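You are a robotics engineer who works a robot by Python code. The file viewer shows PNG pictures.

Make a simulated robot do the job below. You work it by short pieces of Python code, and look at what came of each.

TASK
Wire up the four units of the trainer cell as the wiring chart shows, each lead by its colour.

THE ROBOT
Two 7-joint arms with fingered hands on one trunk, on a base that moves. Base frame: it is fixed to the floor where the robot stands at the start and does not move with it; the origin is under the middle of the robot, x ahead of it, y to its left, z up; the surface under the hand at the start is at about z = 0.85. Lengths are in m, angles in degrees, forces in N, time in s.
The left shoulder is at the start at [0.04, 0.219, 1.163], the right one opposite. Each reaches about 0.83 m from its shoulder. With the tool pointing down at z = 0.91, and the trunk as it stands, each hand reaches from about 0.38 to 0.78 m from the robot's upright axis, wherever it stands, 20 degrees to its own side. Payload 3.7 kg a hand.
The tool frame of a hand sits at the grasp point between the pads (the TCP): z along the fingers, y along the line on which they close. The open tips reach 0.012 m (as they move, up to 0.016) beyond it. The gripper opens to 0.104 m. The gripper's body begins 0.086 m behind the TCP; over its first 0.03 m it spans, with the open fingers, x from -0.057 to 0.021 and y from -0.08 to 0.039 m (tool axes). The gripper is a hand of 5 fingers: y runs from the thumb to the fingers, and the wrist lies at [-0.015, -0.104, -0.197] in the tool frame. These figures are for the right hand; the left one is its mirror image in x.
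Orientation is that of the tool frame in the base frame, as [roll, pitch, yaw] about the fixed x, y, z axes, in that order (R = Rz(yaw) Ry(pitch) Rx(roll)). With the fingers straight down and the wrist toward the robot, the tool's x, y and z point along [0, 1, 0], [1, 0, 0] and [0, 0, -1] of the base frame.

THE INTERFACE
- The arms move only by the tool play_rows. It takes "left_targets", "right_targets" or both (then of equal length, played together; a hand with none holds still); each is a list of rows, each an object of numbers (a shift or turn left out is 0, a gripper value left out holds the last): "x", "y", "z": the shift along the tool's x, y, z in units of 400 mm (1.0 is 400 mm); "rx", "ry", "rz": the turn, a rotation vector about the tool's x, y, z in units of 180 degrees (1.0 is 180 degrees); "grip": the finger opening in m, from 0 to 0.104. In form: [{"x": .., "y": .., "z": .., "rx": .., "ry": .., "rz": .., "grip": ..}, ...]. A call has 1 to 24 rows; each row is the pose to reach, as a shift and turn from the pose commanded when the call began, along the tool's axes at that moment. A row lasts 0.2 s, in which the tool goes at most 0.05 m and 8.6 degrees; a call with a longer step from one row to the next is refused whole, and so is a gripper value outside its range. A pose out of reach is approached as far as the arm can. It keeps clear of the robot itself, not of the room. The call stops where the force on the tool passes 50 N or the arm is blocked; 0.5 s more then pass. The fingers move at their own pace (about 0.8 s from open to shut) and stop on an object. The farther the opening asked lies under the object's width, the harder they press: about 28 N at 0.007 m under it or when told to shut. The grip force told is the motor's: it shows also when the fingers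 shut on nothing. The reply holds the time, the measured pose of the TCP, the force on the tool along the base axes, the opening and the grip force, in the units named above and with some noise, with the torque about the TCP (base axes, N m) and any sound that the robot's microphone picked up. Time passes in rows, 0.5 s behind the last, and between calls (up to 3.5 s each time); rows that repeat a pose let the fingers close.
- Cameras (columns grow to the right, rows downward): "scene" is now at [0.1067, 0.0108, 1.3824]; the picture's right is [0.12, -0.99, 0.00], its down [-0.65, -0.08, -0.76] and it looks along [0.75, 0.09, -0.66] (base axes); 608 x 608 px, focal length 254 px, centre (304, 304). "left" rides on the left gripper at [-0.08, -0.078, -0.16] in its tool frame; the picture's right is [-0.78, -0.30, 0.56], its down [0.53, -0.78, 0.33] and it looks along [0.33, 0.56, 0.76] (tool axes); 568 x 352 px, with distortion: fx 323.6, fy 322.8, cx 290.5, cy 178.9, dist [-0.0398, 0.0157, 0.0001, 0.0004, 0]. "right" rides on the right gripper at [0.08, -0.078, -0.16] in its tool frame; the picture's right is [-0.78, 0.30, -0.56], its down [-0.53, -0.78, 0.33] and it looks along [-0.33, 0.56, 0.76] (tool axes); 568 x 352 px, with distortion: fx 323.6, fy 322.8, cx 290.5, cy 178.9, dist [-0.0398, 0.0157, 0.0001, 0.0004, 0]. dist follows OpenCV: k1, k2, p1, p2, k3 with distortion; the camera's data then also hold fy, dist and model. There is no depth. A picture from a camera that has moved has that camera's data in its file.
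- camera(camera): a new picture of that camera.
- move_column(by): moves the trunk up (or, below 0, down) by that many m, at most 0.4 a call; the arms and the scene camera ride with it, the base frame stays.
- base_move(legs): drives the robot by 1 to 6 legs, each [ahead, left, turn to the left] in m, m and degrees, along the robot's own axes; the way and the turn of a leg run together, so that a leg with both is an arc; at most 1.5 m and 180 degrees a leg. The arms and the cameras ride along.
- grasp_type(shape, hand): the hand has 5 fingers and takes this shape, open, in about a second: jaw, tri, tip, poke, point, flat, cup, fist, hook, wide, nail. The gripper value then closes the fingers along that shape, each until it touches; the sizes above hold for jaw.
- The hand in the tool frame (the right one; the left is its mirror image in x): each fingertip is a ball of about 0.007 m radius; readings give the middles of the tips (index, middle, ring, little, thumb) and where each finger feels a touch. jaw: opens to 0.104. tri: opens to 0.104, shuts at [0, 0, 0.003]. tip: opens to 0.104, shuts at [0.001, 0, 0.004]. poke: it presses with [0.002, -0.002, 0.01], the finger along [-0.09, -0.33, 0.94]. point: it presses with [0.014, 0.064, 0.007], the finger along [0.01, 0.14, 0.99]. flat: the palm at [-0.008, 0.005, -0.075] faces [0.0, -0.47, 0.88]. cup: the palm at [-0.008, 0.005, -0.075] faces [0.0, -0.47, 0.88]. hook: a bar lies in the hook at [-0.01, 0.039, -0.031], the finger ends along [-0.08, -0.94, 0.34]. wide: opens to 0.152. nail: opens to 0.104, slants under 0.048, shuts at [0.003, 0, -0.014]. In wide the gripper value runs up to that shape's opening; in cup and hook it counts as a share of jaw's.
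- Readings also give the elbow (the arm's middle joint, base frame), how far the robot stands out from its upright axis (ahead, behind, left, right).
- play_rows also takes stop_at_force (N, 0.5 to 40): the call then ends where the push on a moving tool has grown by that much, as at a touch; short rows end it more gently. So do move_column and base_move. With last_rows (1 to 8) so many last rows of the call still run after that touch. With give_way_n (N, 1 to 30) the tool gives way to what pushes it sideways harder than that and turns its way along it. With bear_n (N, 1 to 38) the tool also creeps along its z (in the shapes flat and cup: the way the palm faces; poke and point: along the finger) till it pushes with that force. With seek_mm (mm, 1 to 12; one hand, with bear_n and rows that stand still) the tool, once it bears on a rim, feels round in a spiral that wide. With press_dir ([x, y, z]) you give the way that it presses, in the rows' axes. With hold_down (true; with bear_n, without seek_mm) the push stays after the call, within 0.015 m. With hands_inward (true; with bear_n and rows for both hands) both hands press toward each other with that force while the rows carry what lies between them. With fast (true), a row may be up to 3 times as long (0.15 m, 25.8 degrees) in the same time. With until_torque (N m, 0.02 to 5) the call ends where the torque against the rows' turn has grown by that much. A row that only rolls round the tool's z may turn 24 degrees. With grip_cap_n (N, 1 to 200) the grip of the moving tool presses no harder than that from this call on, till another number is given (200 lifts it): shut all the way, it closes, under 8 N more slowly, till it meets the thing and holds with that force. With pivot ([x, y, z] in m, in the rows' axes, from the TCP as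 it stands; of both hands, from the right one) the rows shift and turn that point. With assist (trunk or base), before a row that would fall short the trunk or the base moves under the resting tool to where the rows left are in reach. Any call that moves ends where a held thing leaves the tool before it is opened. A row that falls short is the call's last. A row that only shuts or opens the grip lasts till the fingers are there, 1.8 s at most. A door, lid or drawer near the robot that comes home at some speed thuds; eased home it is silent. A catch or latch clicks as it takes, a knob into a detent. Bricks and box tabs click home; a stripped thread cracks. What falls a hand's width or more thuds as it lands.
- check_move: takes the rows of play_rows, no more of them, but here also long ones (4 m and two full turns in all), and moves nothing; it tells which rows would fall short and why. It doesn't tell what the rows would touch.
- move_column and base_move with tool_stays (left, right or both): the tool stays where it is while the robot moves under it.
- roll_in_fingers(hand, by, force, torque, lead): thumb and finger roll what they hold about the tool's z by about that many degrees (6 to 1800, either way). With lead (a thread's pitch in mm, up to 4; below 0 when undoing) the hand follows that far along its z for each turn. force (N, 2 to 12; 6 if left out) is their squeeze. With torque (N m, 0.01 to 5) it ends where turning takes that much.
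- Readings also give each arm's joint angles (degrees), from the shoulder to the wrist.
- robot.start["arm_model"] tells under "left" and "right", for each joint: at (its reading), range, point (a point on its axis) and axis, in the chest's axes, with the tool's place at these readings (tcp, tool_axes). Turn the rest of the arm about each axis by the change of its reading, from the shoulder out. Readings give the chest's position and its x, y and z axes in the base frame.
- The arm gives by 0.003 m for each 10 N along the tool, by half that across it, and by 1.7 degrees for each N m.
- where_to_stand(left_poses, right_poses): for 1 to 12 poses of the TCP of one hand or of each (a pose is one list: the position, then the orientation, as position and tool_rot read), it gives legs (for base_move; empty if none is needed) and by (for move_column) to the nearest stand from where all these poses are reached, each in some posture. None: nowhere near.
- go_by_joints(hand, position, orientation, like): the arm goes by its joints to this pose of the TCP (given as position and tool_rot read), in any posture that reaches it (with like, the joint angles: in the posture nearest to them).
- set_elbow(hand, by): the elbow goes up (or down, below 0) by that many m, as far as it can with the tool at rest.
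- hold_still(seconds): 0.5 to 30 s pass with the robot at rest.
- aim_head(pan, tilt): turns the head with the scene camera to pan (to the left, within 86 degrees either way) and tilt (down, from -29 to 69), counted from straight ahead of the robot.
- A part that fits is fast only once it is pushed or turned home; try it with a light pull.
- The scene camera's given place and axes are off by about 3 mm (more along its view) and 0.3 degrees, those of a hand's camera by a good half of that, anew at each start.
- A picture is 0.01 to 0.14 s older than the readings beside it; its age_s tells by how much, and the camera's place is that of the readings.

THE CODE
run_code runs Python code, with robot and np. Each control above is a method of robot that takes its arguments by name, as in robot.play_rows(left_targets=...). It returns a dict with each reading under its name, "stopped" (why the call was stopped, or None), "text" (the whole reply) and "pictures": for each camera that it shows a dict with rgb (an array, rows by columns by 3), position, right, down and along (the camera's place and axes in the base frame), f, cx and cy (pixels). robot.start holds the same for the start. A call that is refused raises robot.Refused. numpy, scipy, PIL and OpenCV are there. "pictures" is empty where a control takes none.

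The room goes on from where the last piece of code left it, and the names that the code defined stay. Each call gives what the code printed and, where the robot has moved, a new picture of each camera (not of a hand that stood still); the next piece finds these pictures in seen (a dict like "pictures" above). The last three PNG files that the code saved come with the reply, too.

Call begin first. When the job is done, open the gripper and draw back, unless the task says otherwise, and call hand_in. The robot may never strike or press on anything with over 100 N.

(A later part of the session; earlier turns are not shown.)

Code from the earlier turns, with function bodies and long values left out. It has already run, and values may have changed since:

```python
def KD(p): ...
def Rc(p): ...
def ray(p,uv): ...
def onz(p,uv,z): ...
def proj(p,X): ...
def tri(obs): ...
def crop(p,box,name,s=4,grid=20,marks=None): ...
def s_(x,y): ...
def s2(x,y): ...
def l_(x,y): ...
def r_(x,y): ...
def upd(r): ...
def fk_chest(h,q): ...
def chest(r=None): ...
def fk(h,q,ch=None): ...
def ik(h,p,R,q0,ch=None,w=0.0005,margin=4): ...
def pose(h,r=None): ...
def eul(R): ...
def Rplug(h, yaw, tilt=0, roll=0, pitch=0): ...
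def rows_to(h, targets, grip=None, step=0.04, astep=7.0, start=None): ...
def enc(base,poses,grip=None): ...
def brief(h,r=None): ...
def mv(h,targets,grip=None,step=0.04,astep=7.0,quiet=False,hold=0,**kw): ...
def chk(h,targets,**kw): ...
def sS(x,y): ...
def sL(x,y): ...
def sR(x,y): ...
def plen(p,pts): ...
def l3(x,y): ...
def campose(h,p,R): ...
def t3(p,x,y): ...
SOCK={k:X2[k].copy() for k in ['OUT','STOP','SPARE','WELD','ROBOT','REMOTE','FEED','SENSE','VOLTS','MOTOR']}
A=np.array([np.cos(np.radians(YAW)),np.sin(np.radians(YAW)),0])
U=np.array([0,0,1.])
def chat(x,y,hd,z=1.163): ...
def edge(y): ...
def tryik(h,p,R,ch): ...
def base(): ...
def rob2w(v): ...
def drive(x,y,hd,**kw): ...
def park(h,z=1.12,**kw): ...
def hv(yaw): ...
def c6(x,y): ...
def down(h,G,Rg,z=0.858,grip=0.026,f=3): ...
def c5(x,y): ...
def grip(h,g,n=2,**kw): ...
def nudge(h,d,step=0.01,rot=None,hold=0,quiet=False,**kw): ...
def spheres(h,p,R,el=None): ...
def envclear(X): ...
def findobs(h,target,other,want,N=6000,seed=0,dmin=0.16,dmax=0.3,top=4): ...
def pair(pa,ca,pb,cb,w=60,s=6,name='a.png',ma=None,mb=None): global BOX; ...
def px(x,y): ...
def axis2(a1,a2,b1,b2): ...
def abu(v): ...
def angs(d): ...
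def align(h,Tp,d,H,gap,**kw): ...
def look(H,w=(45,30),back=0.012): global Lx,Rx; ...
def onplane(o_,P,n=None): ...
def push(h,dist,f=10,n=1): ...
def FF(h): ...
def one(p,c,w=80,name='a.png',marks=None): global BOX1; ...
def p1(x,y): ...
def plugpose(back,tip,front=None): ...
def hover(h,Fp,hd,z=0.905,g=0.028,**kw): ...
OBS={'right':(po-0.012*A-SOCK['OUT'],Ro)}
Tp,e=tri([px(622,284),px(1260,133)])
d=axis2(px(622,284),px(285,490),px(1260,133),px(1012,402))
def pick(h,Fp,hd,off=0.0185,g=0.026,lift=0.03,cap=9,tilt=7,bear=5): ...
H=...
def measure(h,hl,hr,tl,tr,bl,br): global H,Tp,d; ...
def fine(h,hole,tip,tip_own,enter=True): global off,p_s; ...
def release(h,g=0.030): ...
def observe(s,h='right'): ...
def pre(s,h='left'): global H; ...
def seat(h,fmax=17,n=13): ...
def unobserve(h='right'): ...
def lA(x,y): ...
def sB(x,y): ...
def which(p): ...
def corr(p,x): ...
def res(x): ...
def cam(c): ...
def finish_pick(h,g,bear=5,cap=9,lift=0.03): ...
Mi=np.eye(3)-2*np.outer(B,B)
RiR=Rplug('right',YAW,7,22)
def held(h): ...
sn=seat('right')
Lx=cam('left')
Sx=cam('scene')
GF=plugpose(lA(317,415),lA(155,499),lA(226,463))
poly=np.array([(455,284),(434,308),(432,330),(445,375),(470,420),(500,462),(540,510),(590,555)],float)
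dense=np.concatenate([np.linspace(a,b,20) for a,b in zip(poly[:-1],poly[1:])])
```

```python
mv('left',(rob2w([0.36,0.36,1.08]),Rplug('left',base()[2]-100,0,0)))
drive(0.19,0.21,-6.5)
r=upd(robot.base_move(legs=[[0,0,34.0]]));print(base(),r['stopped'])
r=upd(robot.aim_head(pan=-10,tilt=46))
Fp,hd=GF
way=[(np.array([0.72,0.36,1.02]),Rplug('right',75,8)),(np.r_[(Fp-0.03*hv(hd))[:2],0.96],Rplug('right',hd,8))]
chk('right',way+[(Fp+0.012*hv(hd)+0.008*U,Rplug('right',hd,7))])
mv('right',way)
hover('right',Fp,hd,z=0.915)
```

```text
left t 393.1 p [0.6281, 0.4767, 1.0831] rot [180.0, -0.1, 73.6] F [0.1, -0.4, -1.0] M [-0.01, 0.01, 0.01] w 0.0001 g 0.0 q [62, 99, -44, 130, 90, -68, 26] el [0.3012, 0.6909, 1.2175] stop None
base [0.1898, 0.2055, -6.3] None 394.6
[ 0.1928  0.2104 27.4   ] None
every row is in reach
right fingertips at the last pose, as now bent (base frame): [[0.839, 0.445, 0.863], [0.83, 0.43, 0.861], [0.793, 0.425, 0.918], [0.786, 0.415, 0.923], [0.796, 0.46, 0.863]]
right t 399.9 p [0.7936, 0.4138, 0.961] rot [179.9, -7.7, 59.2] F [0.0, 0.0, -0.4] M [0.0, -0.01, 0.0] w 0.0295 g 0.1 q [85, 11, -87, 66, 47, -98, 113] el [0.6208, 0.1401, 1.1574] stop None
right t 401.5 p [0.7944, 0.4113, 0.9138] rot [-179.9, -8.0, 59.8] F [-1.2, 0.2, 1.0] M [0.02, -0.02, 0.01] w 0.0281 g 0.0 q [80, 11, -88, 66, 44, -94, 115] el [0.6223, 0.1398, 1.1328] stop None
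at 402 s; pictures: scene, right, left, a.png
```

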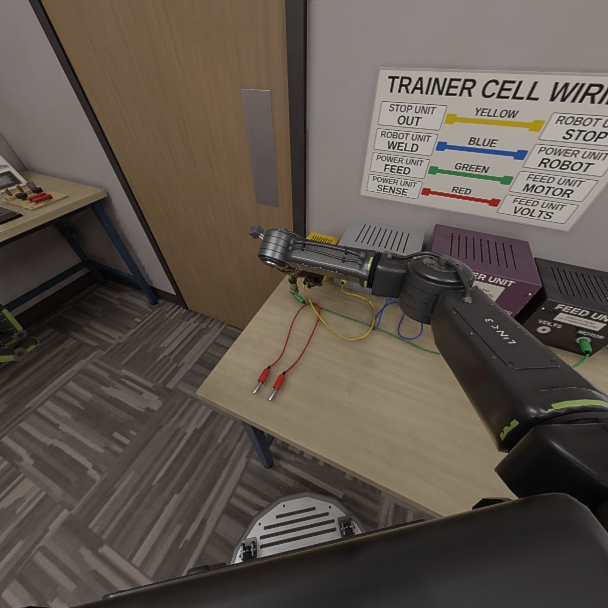

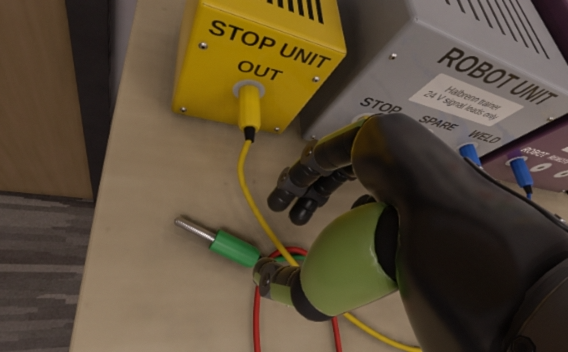

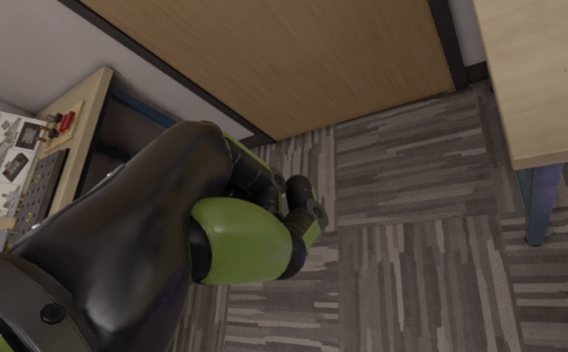

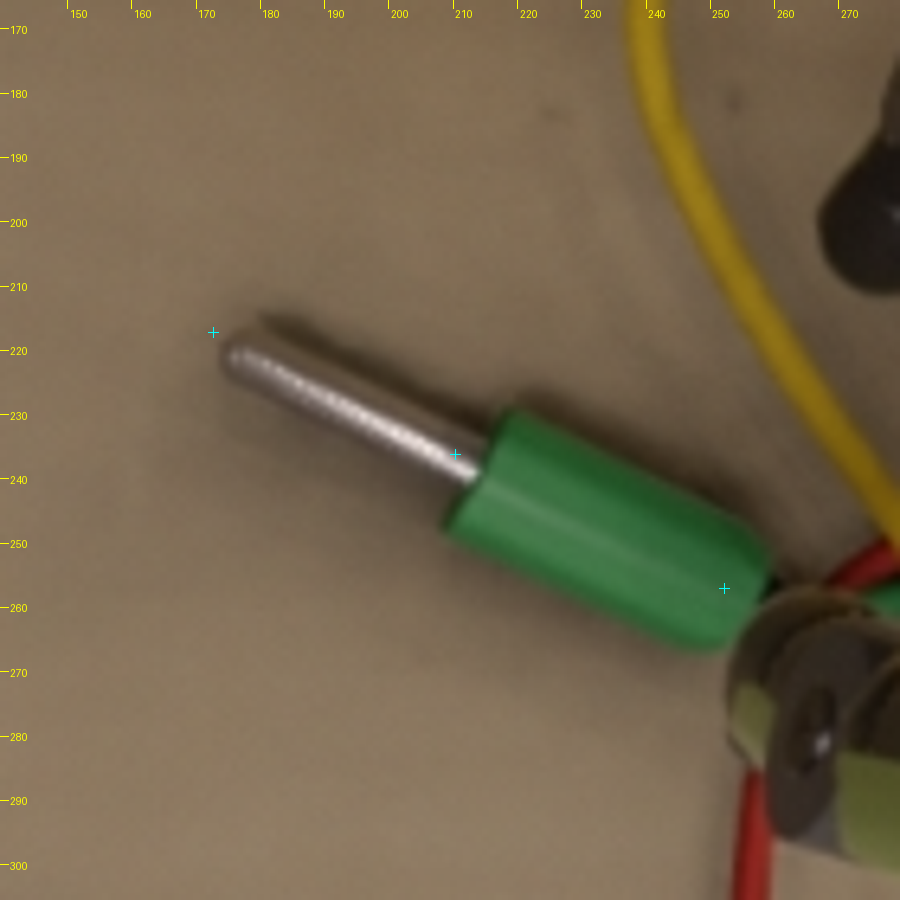

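```python
Fp,hd=plugpose(p1(758,600),p1(219,349),p1(477,470))
Rg=Rplug('right',hd,7);lf=hv(hd+90)
mv('right',(Fp+0.008*hv(hd)+0.002*lf+0.045*U,Rg),grip=0.026,hold=1)
mv('right',(Fp+0.008*hv(hd)+0.001*lf+0.011*U,Rg),step=0.005,stop_at_force=3)
c=cam('right');one(c,(270,225),80,'b.png')
mv('right',(Fp-0.0175*hv(hd)+0.011*U,Rg),step=0.005,stop_at_force=3,hold=1)
c=cam('right');one(c,(270,225),80)
p,Rr=pose('right');print(Rr.T@(Fp-p))
```

```text
front [0.8078 0.4361 0.858 ] hd 61.0 len 0.0659
right t 403.0 p [0.8106, 0.4442, 0.9039] rot [179.9, -7.2, 60.7] F [-0.8, 0.2, -1.5] M [-0.05, -0.05, -0.02] w 0.0261 g 0.1 q [80, 2, -88, 49, 43, -88, 108] el [0.6004, 0.1817, 1.1276] stop None
right t 405.4 p [0.8121, 0.444, 0.8688] rot [179.9, -7.1, 61.1] F [-0.1, 0.5, 1.3] M [-0.01, 0.01, 0.02] w 0.0261 g 0.0 q [76, 1, -90, 45, 42, -84, 109] el [0.5931, 0.1872, 1.1144] stop None
right t 407.1 p [0.7986, 0.4199, 0.869] rot [179.9, -7.1, 61.1] F [0.3, -0.4, 0.1] M [0.0, 0.02, 0.07] w 0.0259 g 0.0 q [76, 8, -89, 58, 42, -88, 113] el [0.6073, 0.1561, 1.1109] stop None
[0.0171 0.0002 0.0132]
at 407 s; pictures: scene, right, b.png, a.png
```

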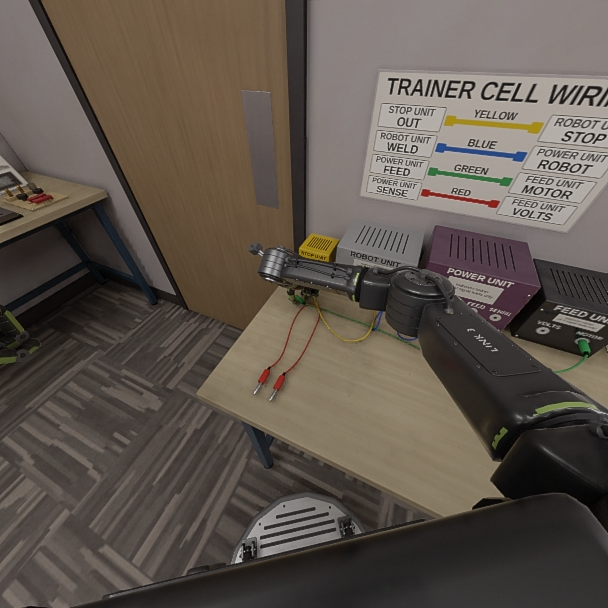

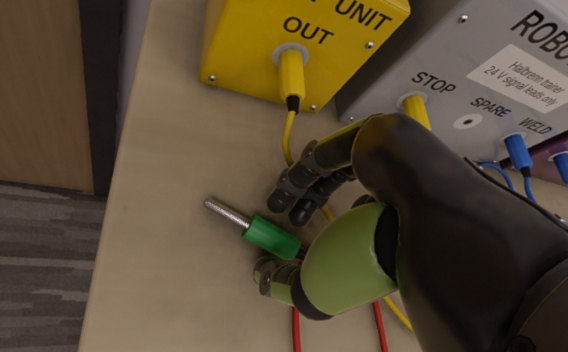

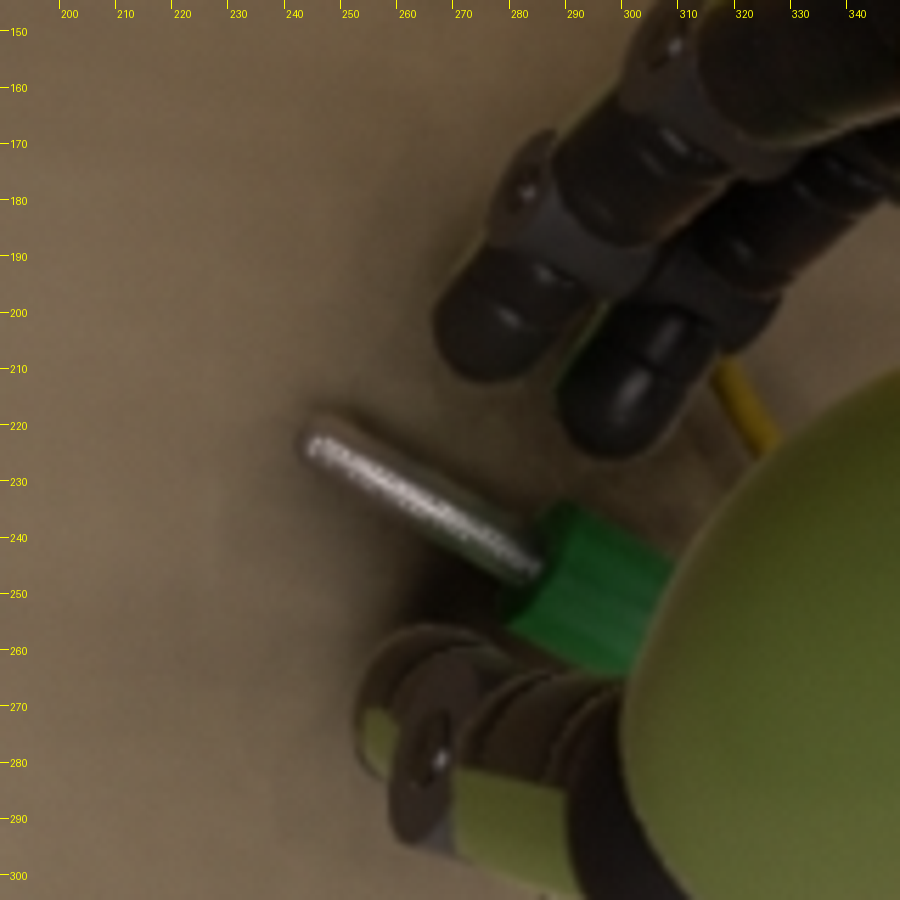

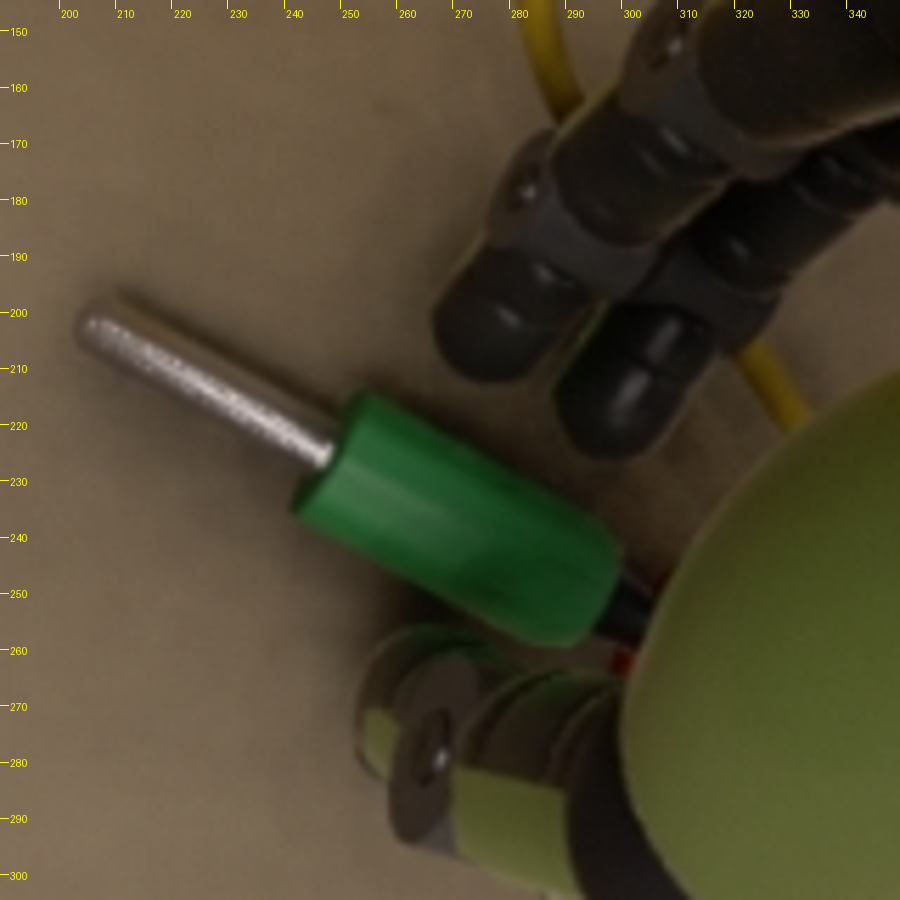

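```python
nudge('right',0.001*hv(hd),quiet=True)
finish_pick('right',0.026,cap=10,lift=0.018)
```

```text
right t 409.0 p [0.7996, 0.4207, 0.8637] rot [179.9, -7.1, 61.2] F [0.1, 0.5, 0.3] M [-0.01, -0.06, 0.03] w 0.0257 g 0.0 q [75, 7, -89, 57, 41, -87, 113] el [0.6071, 0.1576, 1.1093] stop stopped in row 4 (right hand): the force on the tool changed by as much as was asked; the commanded pose now lies on the row's line, as far along as the tool got
    stopped in row 4 (right hand) : the force on the tool changed by as much as was asked; the commanded pose now lies on the row's line, as far along as the tool got
right t 410.9 p [0.8008, 0.4204, 0.863] rot [179.7, -7.0, 61.2] F [1.52, -0.29, 4.83] M [-0.06, -0.04, 0.01] w 0.0121 g 10.2 q [75, 7, -89, 56, 41, -87, 113] el [0.6098, 0.1586, 1.1081] stop None
    right_touch : [[0.0084, 0.0056, 0.0043], [-0.012, 0.0104, 0.0096], None, None, [0.0003, -0.0101, 0.0028]]
right t 412.0 p [0.7985, 0.4207, 0.8769] rot [180.0, -7.0, 61.0] F [0.3, -0.3, -0.2] M [0.02, -0.01, -0.04] w 0.0112 g 10.1 q [76, 8, -88, 58, 41, -89, 112] el [0.6094, 0.1521, 1.1153] stop None
    right_touch : [[0.0086, 0.0058, 0.004], [-0.0086, 0.0064, 0.0039], None, None, [0.0002, -0.0088, 0.0034]]
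[[0.0096, 0.0095, 0.0037], [-0.0091, 0.0117, 0.003], [-0.0245, -0.0076, -0.0632], [-0.0371, -0.006, -0.0694], [-0.0012, -0.0156, 0.0025]]
at 412 s; pictures: scene, right, a.png
```

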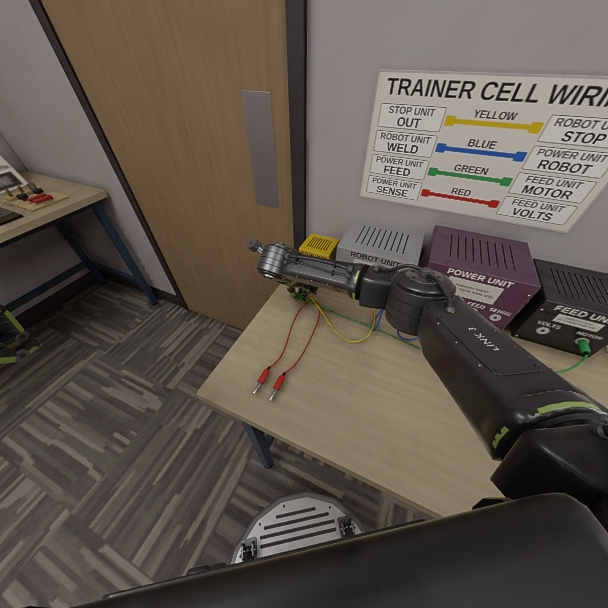

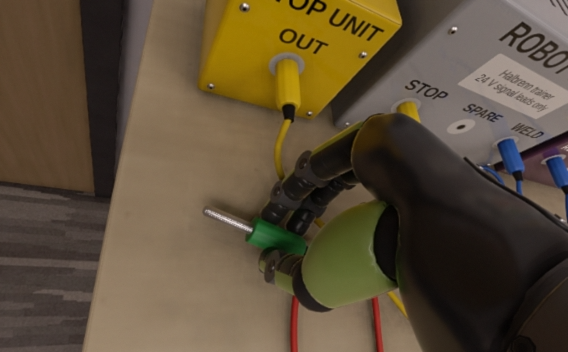

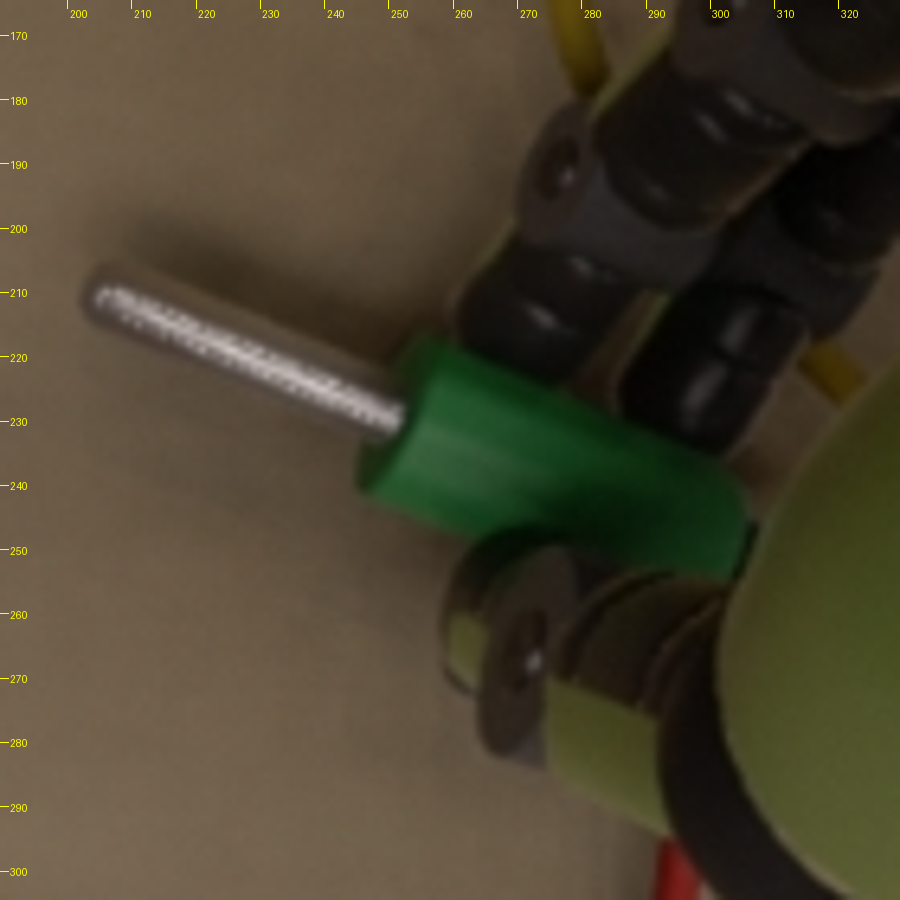

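```python
r=mv('right',[(np.array([0.745,0.415,0.885]),Rplug('right',61,7)),(np.array([0.67,0.35,0.89]),Rplug('right',65,7,3)),(np.array([0.625,0.25,0.89]),Rplug('right',62,7,8))],step=0.02,astep=5,stop_at_force=3)
Sx=cam('scene');crop(Sx,(220,240,480,440),'b.png',4.5)
```

```text
right t 423.1 p [0.6279, 0.2497, 0.8919] rot [-172.1, -7.0, 61.0] F [0.3, 0.3, 0.4] M [0.0, -0.03, -0.02] w 0.0112 g 10.0 q [73, 41, -90, 125, 48, -106, 139] el [0.6274, -0.0283, 1.1173] stop None
    right_touch : [[0.0092, 0.0057, 0.0042], [-0.0083, 0.0069, 0.003], None, None, [0.0001, -0.0085, 0.0029]]
at 423 s; pictures: scene, right, b.png
```

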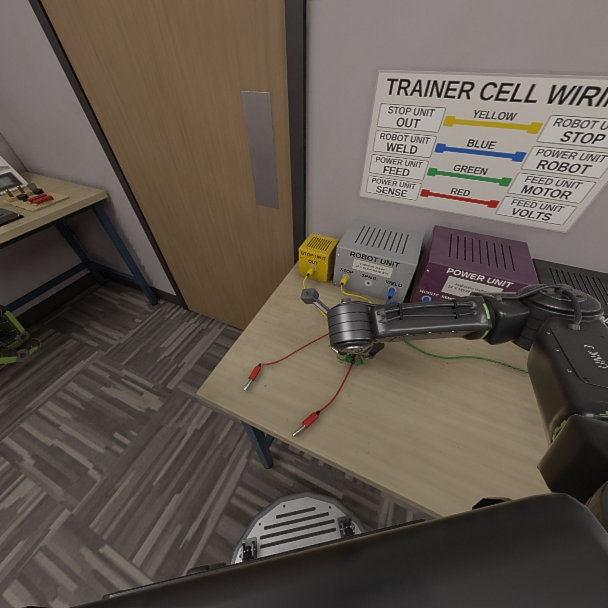

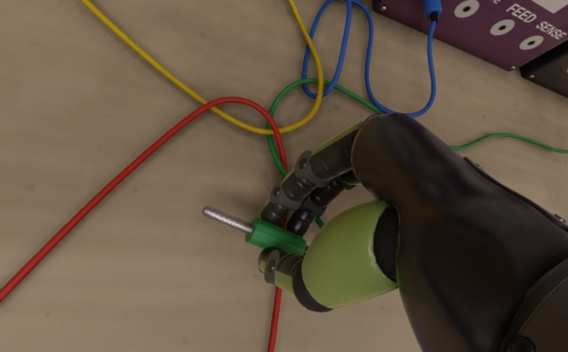

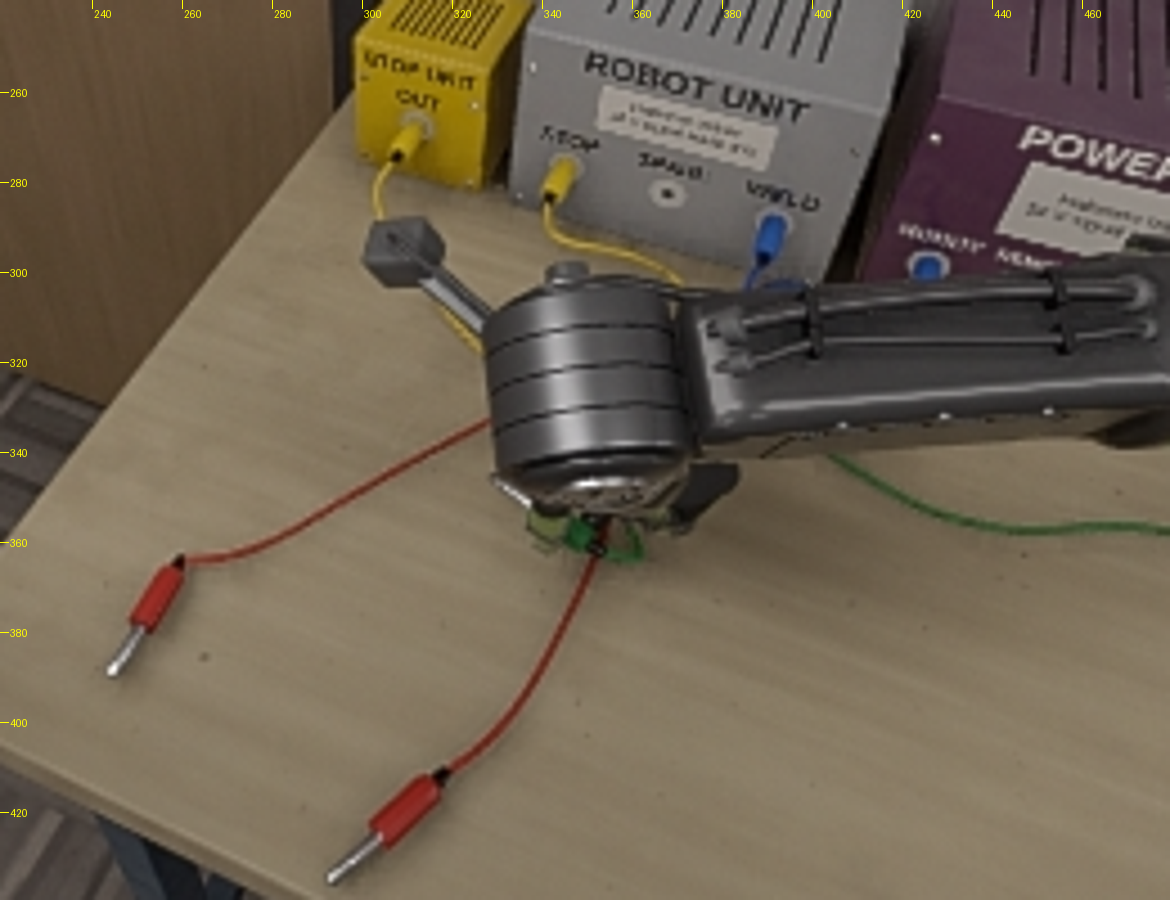

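```python
c=cam('right');one(c,(290,140),80)
for n,a in dict(r2tip=(333,878),r2back=(435,781),r1tip=(112,672),r1back=(175,570),edge=(290,897)).items():
    X=onz(Sx,(220+a[0]/4.5-.5,240+a[1]/4.5-.5),0.858 if n!='edge' else 0.85);print(n,X,round(X[0]-edge(X[1]),3))
```

```text
r2tip [0.4366 0.314  0.858 ] 0.019
r2back [0.4906 0.2824 0.858 ] 0.077
r1tip [0.494  0.4504 0.858 ] 0.06
r1back [0.5559 0.4443 0.858 ] 0.123
edge [0.4258 0.3307 0.85  ] 0.006
at 423 s; pictures: a.png
```

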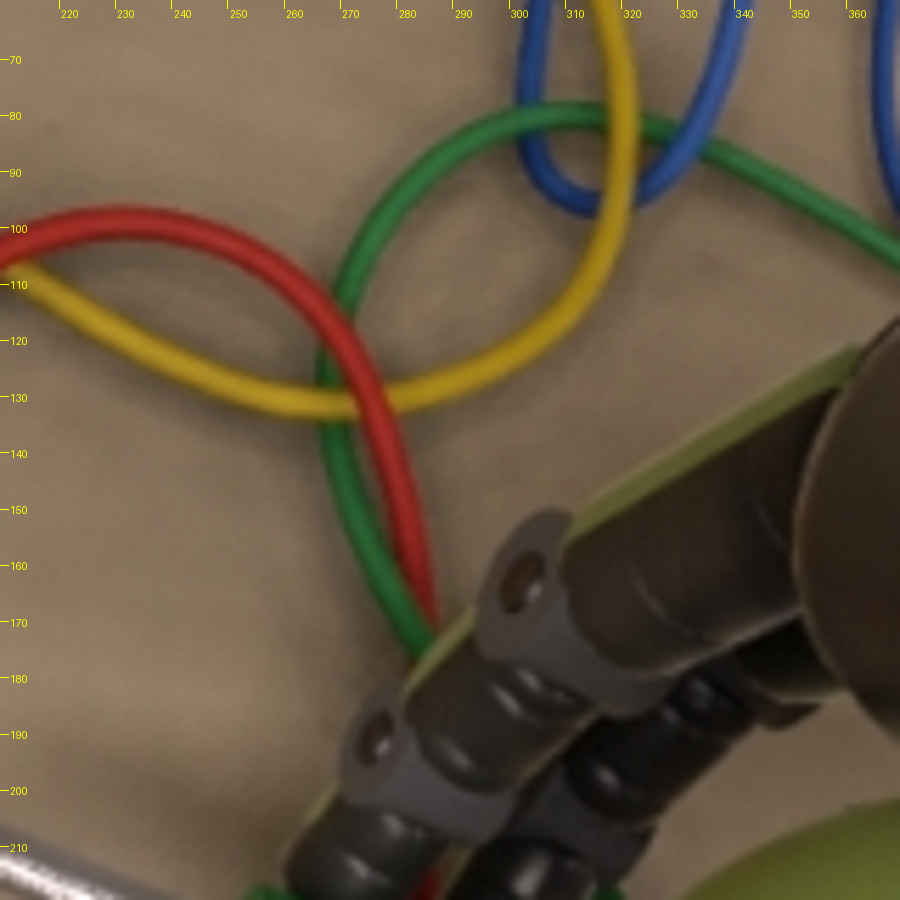

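```python
r=mv('right',[(np.array([0.655,0.19,0.905]),Rplug('right',58,7,10)),(np.array([0.67,0.11,0.92]),Rplug('right',55,7,15))],step=0.02,astep=5,stop_at_force=3)
Sx=cam('scene');crop(Sx,(220,240,480,440),'b.png',4.5)
```

```text
right t 430.1 p [0.666, 0.1118, 0.9201] rot [-165.1, -6.6, 53.6] F [0.9, -0.5, 1.1] M [-0.02, 0.01, 0.02] w 0.0112 g 9.6 q [72, 73, -82, 130, 58, -93, 123] el [0.5595, -0.1801, 1.1595] stop None
    right_touch : [[0.0089, 0.0063, 0.0046], [-0.0101, 0.0068, 0.0032], None, None, [0.0003, -0.0092, 0.0027]]
at 430 s; pictures: scene, right, b.png
```

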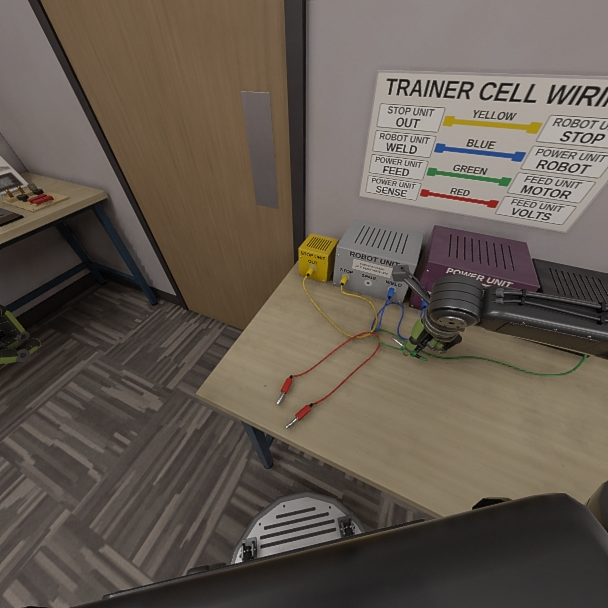

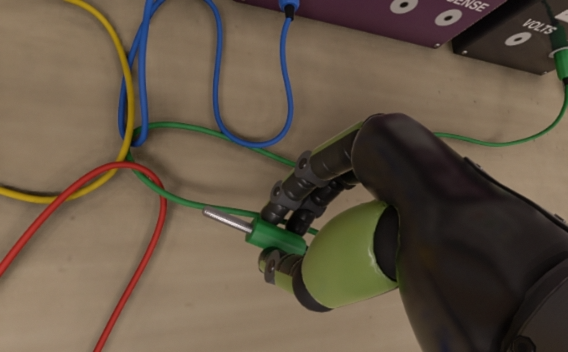

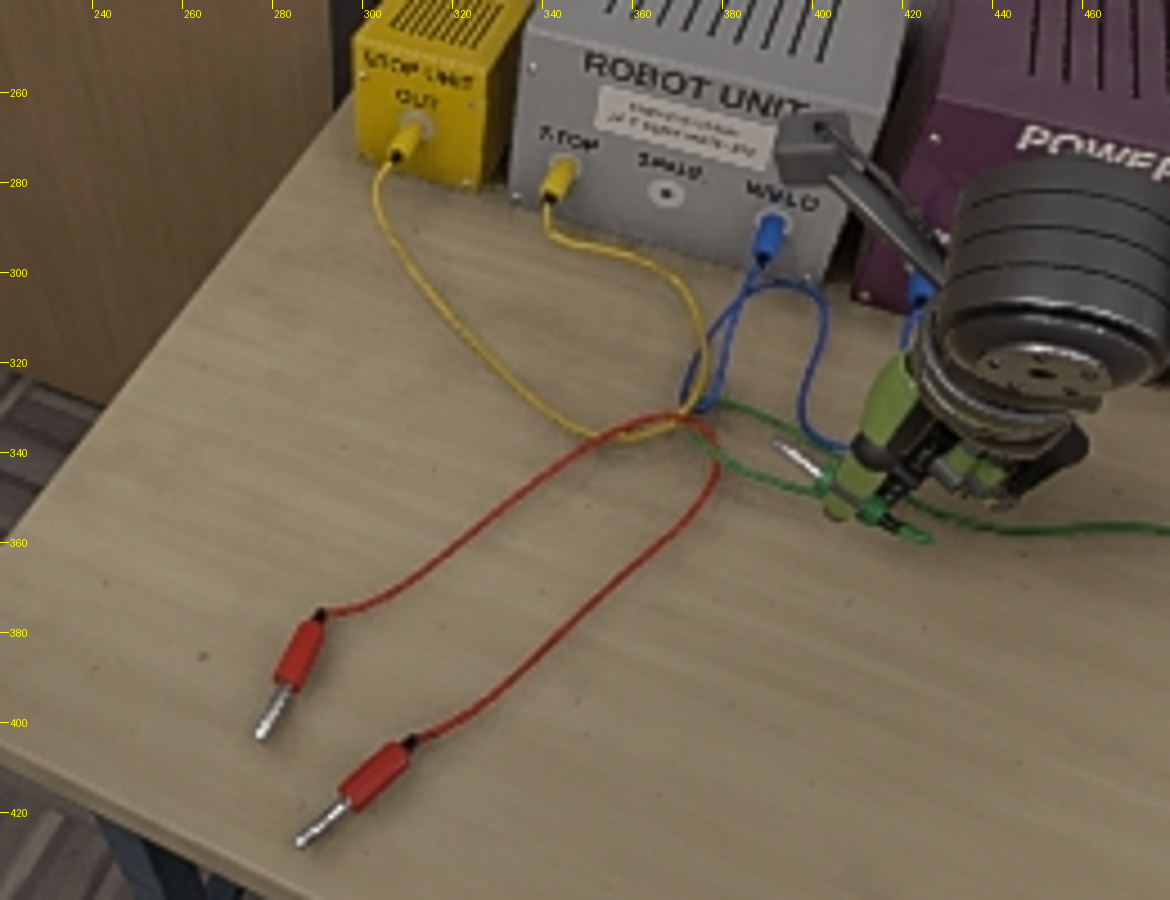

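```python
r=upd(robot.base_move(legs=[[0,0,float(0-base()[2])]],tool_stays='right'));print(base(),r['stopped']);brief('right')
if held('right') and not r['stopped']:
    drive(0.245,0.17,0,tool_stays='right');brief('right')
r=upd(robot.aim_head(pan=-5,tilt=46))
```

```text
[0.189  0.2099 0.    ] None
right t 434.7 p [0.6688, 0.1133, 0.9196] rot [-164.7, -6.4, 53.6] F [0.1, 0.1, 0.3] M [0.03, 0.03, 0.01] w 0.0112 g 10.2 q [79, 33, -86, 107, 58, -92, 110] el [0.4993, -0.1663, 1.1324] stop None
    right_touch : [[0.0094, 0.0065, 0.005], [-0.0085, 0.0068, 0.0028], None, None, [-0.0005, -0.0089, 0.0023]]
base [0.2465, 0.1694, -0.1] None 437.2
right t 437.2 p [0.6693, 0.1128, 0.9197] rot [-164.7, -6.4, 53.6] F [0.2, 0.0, 0.7] M [0.02, -0.02, -0.01] w 0.0112 g 9.6 q [77, 28, -86, 116, 57, -100, 122] el [0.5669, -0.1807, 1.1224] stop None
    right_touch : [[0.0092, 0.0061, 0.005], [-0.0086, 0.0071, 0.0028], None, None, [0.0005, -0.0089, 0.0036]]
at 438 s; pictures: scene, left
```

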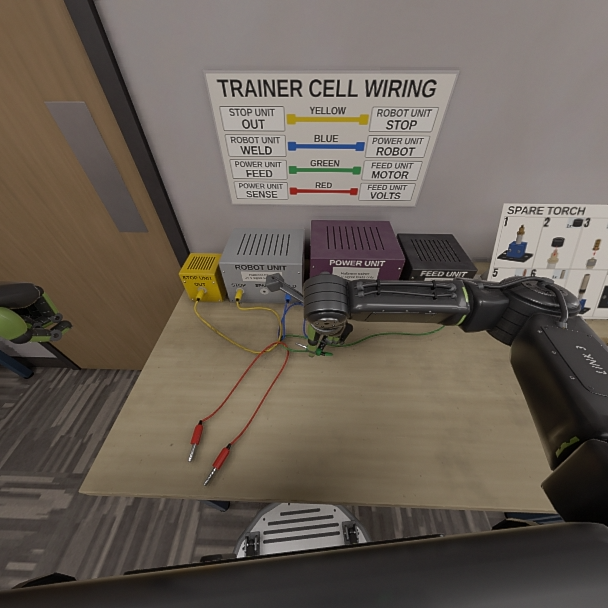

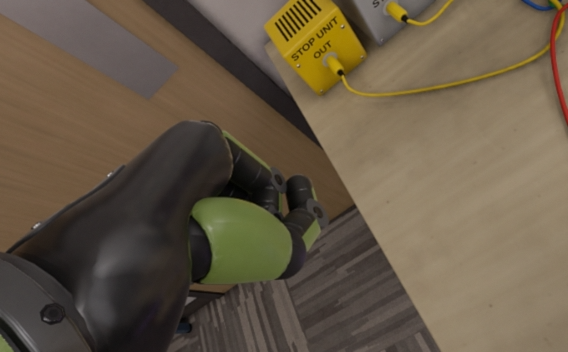

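```python
s='FEED'
way=[(np.array([0.70,0.04,0.915]),Rplug('right',15,7,20)),(np.array([0.735,-0.02,0.91]),RiR),(np.array([0.75,-0.09,0.91]),RiR)]
chk('right',way+[(SOCK[s]-0.095*A+0.008*U,RiR),(SOCK[s]-0.015*A,RiR)])
r=mv('right',way,step=0.02,astep=5,stop_at_force=2.5,hold=2)
Sx=cam('scene');crop(Sx,(180,240,440,440),'b.png',4.5)
```

```text
every row is in reach
right fingertips at the last pose, as now bent (base frame): [[0.85, -0.053, 0.896], [0.831, -0.052, 0.894], [0.806, -0.059, 0.962], [0.793, -0.057, 0.966], [0.843, -0.028, 0.906]]
right t 447.6 p [0.7502, -0.0915, 0.9098] rot [-157.9, -6.4, -9.2] F [-0.24, 0.24, 0.29] M [0.02, -0.04, -0.04] w 0.0112 g 9.9 q [70, 47, -74, 98, 64, -102, 147] el [0.5038, -0.2697, 1.1166] stop None
    right_touch : [[0.009, 0.0063, 0.0056], [-0.0091, 0.007, 0.0028], None, None, [-0.0002, -0.0089, 0.0025]]
at 448 s; pictures: scene, right, b.png
```

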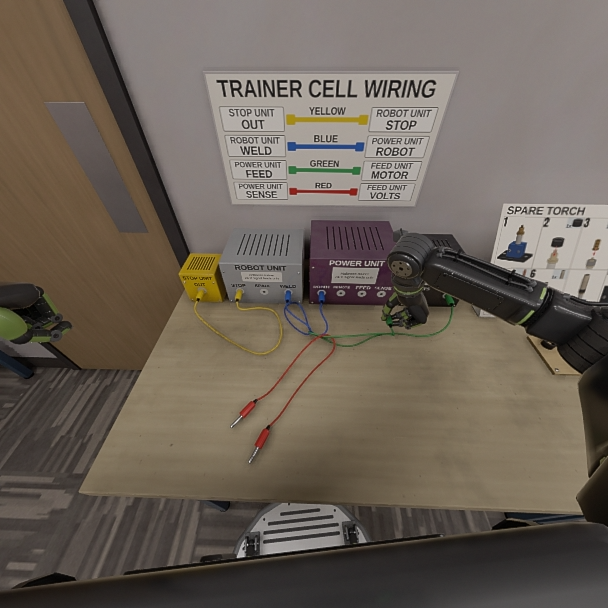

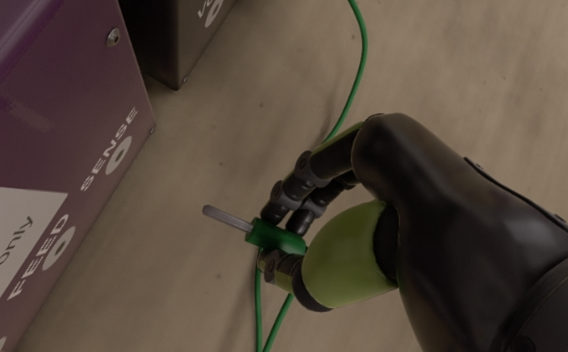

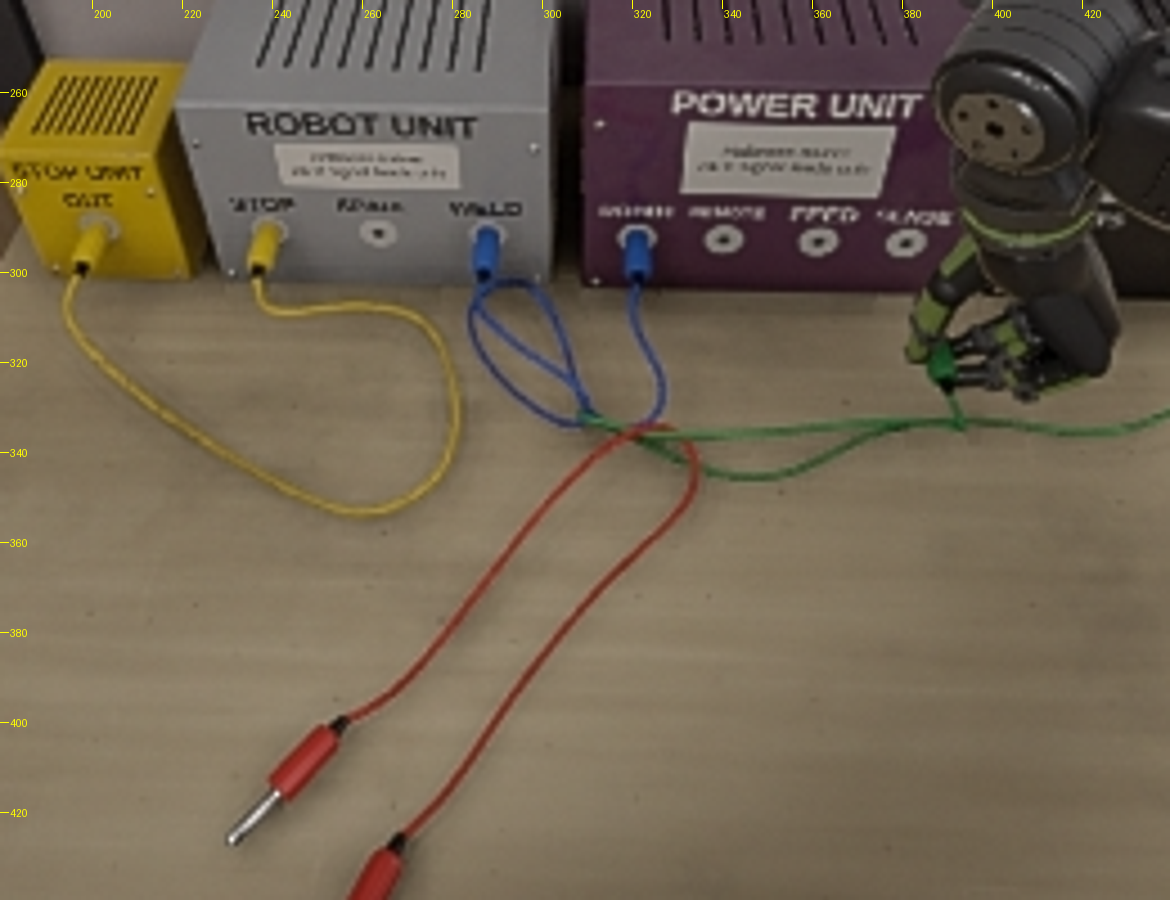

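```python
OBS['left']=(Mi@OBS['right'][0]+0.015*U-0.01*A,OBS['left'][1])
r=mv('right',(SOCK[s]-0.095*A+0.008*U,RiR),step=0.02)
mv('left',(np.array([0.64,0.36,1.06]),Rplug('left',-100,15)),quiet=True)
observe(s,'left');pre(s,'right')
```

```text
right t 448.8 p [0.7605, -0.0317, 0.9114] rot [-157.9, -6.4, -9.2] F [0.4, -0.4, -0.4] M [0.0, 0.02, -0.01] w 0.0112 g 10.2 q [72, 38, -75, 94, 64, -105, 152] el [0.5359, -0.2303, 1.1133] stop None
    right_touch : [[0.0079, 0.0071, 0.0052], [-0.0086, 0.0072, 0.0032], None, None, [-0.0002, -0.0085, 0.0037]]
left t 453.9 p [0.7629, 0.1002, 0.9459] rot [164.3, 42.9, 67.6] F [0.7, -0.2, -0.1] M [-0.01, 0.0, -0.01] w 0.0001 g 0.0 q [46, 25, -57, 101, 40, -43, 63] el [0.5066, 0.5051, 0.9883] stop None
    right_touch : [[0.0094, 0.0052, 0.0051], [-0.0088, 0.0062, 0.0031], None, None, [0.0008, -0.0084, 0.0026]]
at 454 s; pictures: scene, right, left, a.png
```

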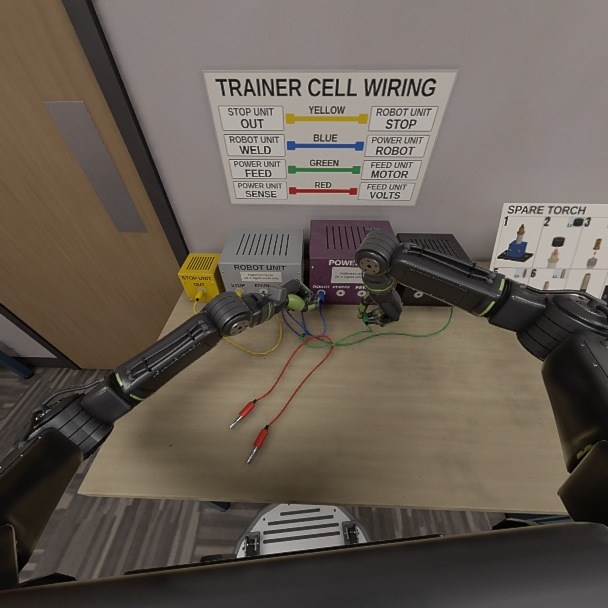

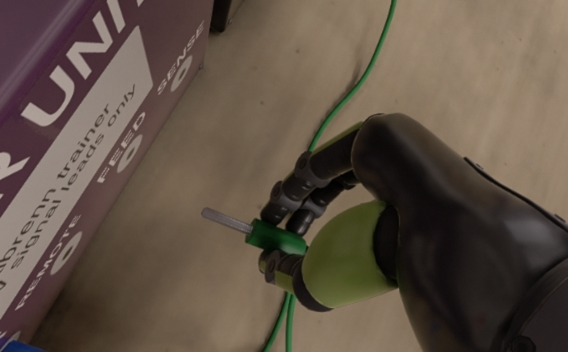

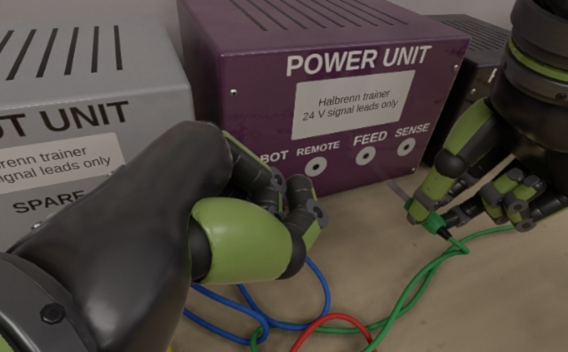

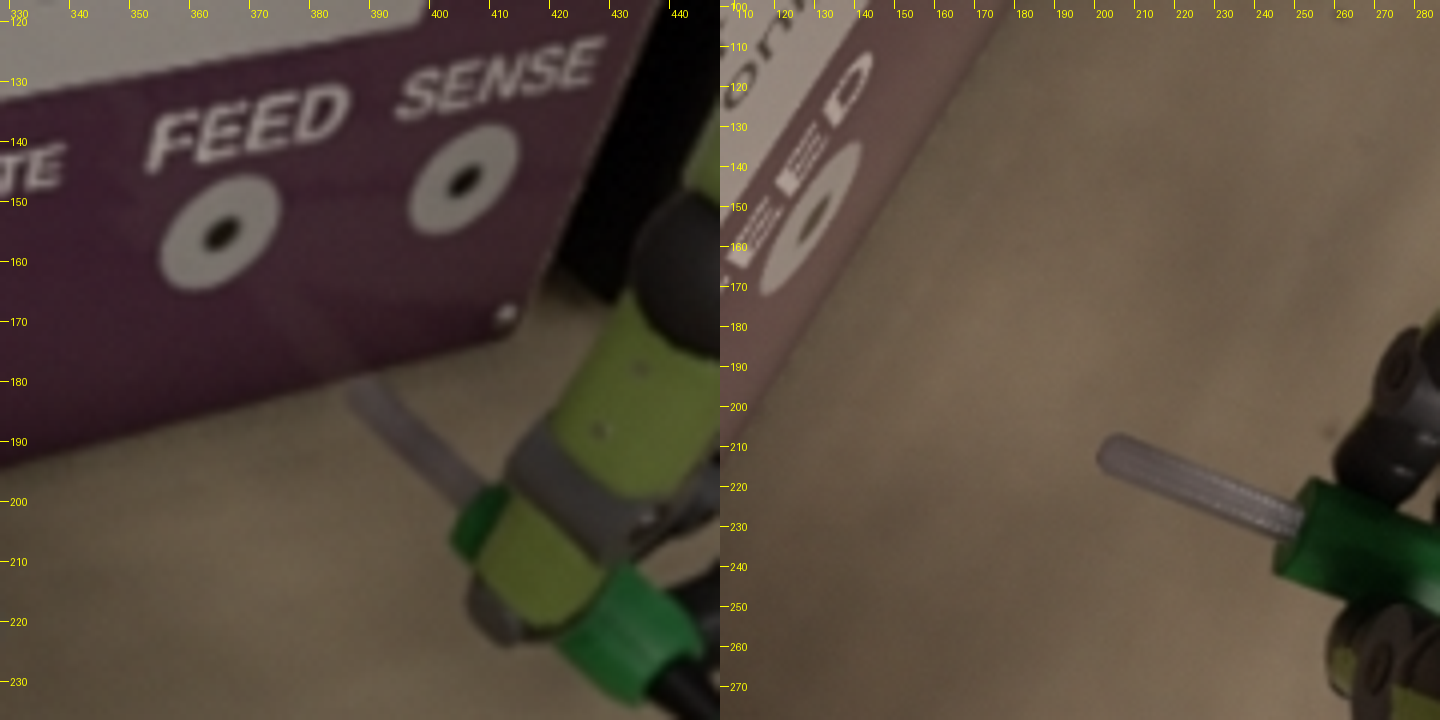

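```python
measure('right',(222,234),(812,220),(366,396),(1117,454),(474,498),(1296,526))
TIPOWN=px(1117,454)[1]
align('right',Tp,d,H,0.010)
look(H,back=0.018,w=(35,50))
```

```text
hole [ 0.8573 -0.0445  0.8983] [array([-0.7, -0.3]), array([ 1.4, -0.3])]
tip [ 0.8067 -0.029   0.9065] [array([-0.3, -0.1]), array([ 0.4, -0.1])] [52.  -9.6 -8.2]
(np.float64(-1.1), np.float64(1.5))
in tool [ 0.0439 -0.007   0.0137] [ 0.9859 -0.1024  0.1324]
right t 456.0 p [0.8016, -0.0424, 0.9032] rot [-158.0, -5.3, -14.5] F [-0.1, 0.2, -0.4] M [-0.01, -0.02, -0.01] w 0.0107 g 9.8 q [73, 33, -74, 81, 63, -104, 149] el [0.5537, -0.2074, 1.1124] stop None
    right_touch : [[0.0094, 0.0071, 0.0052], [-0.0089, 0.0072, 0.003], None, None, [-0.0001, -0.009, 0.0024]]
at 456 s; pictures: scene, right, a.png
```

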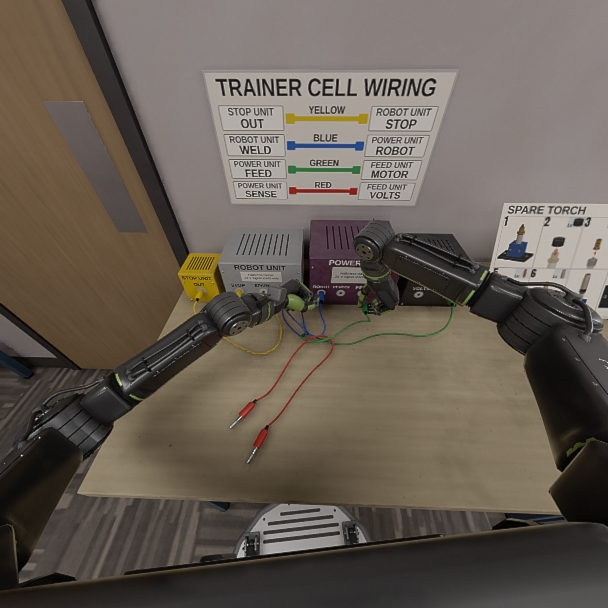

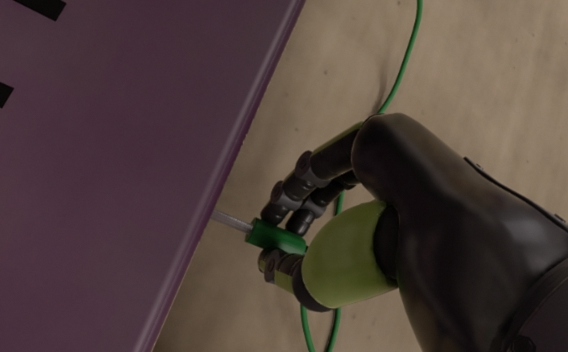

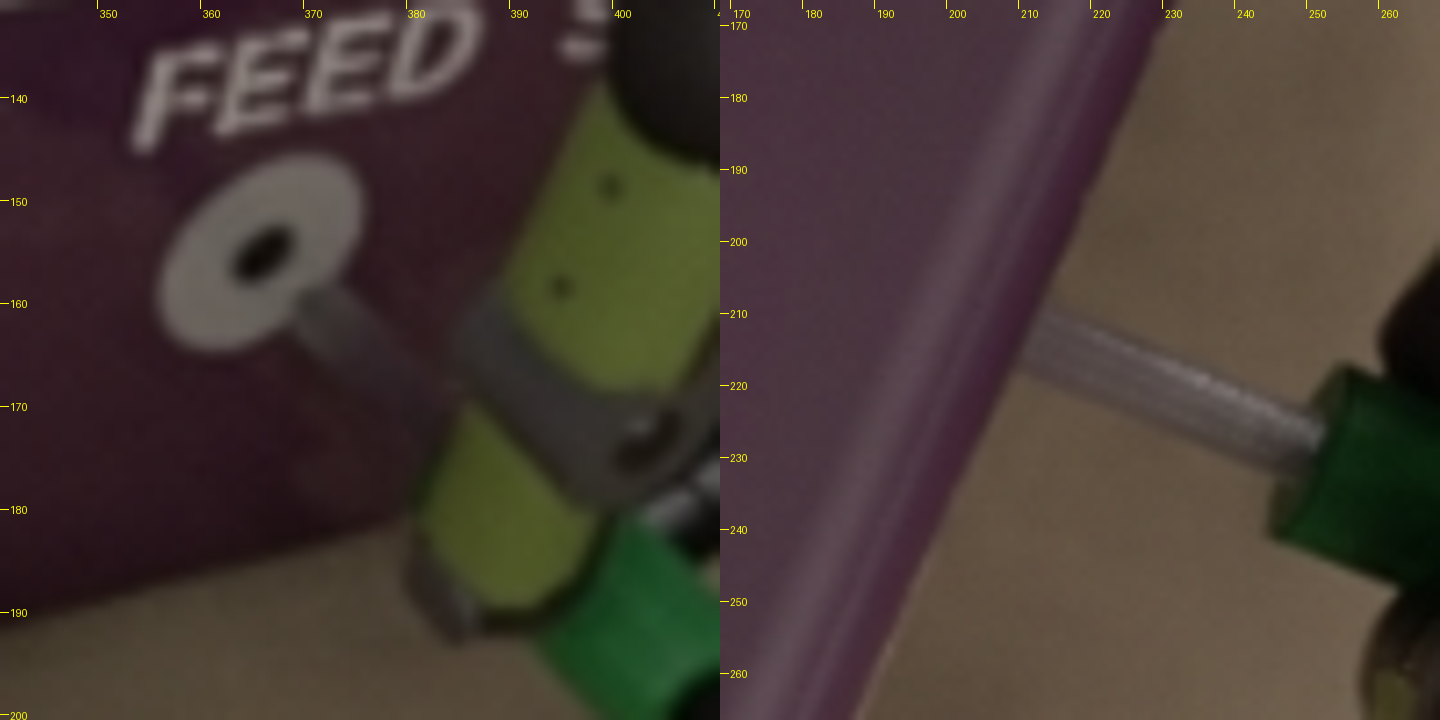

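```python
fine('right',(263,255),(322,317),(984,321))
```

```text
stereo [9.8 0.5 0.6] [array([-0.4, -0.1]), array([ 0.7, -0.3])]
offset [9.9 0.9 1. ]
right t 458.6 p [0.8172, -0.0423, 0.9049] rot [-158.0, -5.3, -14.6] F [-1.4, -0.18, -0.22] M [-0.01, 0.0, -0.02] w 0.0107 g 9.9 q [74, 31, -74, 76, 62, -103, 146] el [0.5559, -0.194, 1.115] stop None
    right_touch : [[0.0094, 0.0061, 0.005], [-0.0095, 0.0068, 0.0028], None, None, [0.0008, -0.0089, 0.0034]]
[12.6  1.1  0.3]
at 459 s; pictures: scene, right, a.png
```

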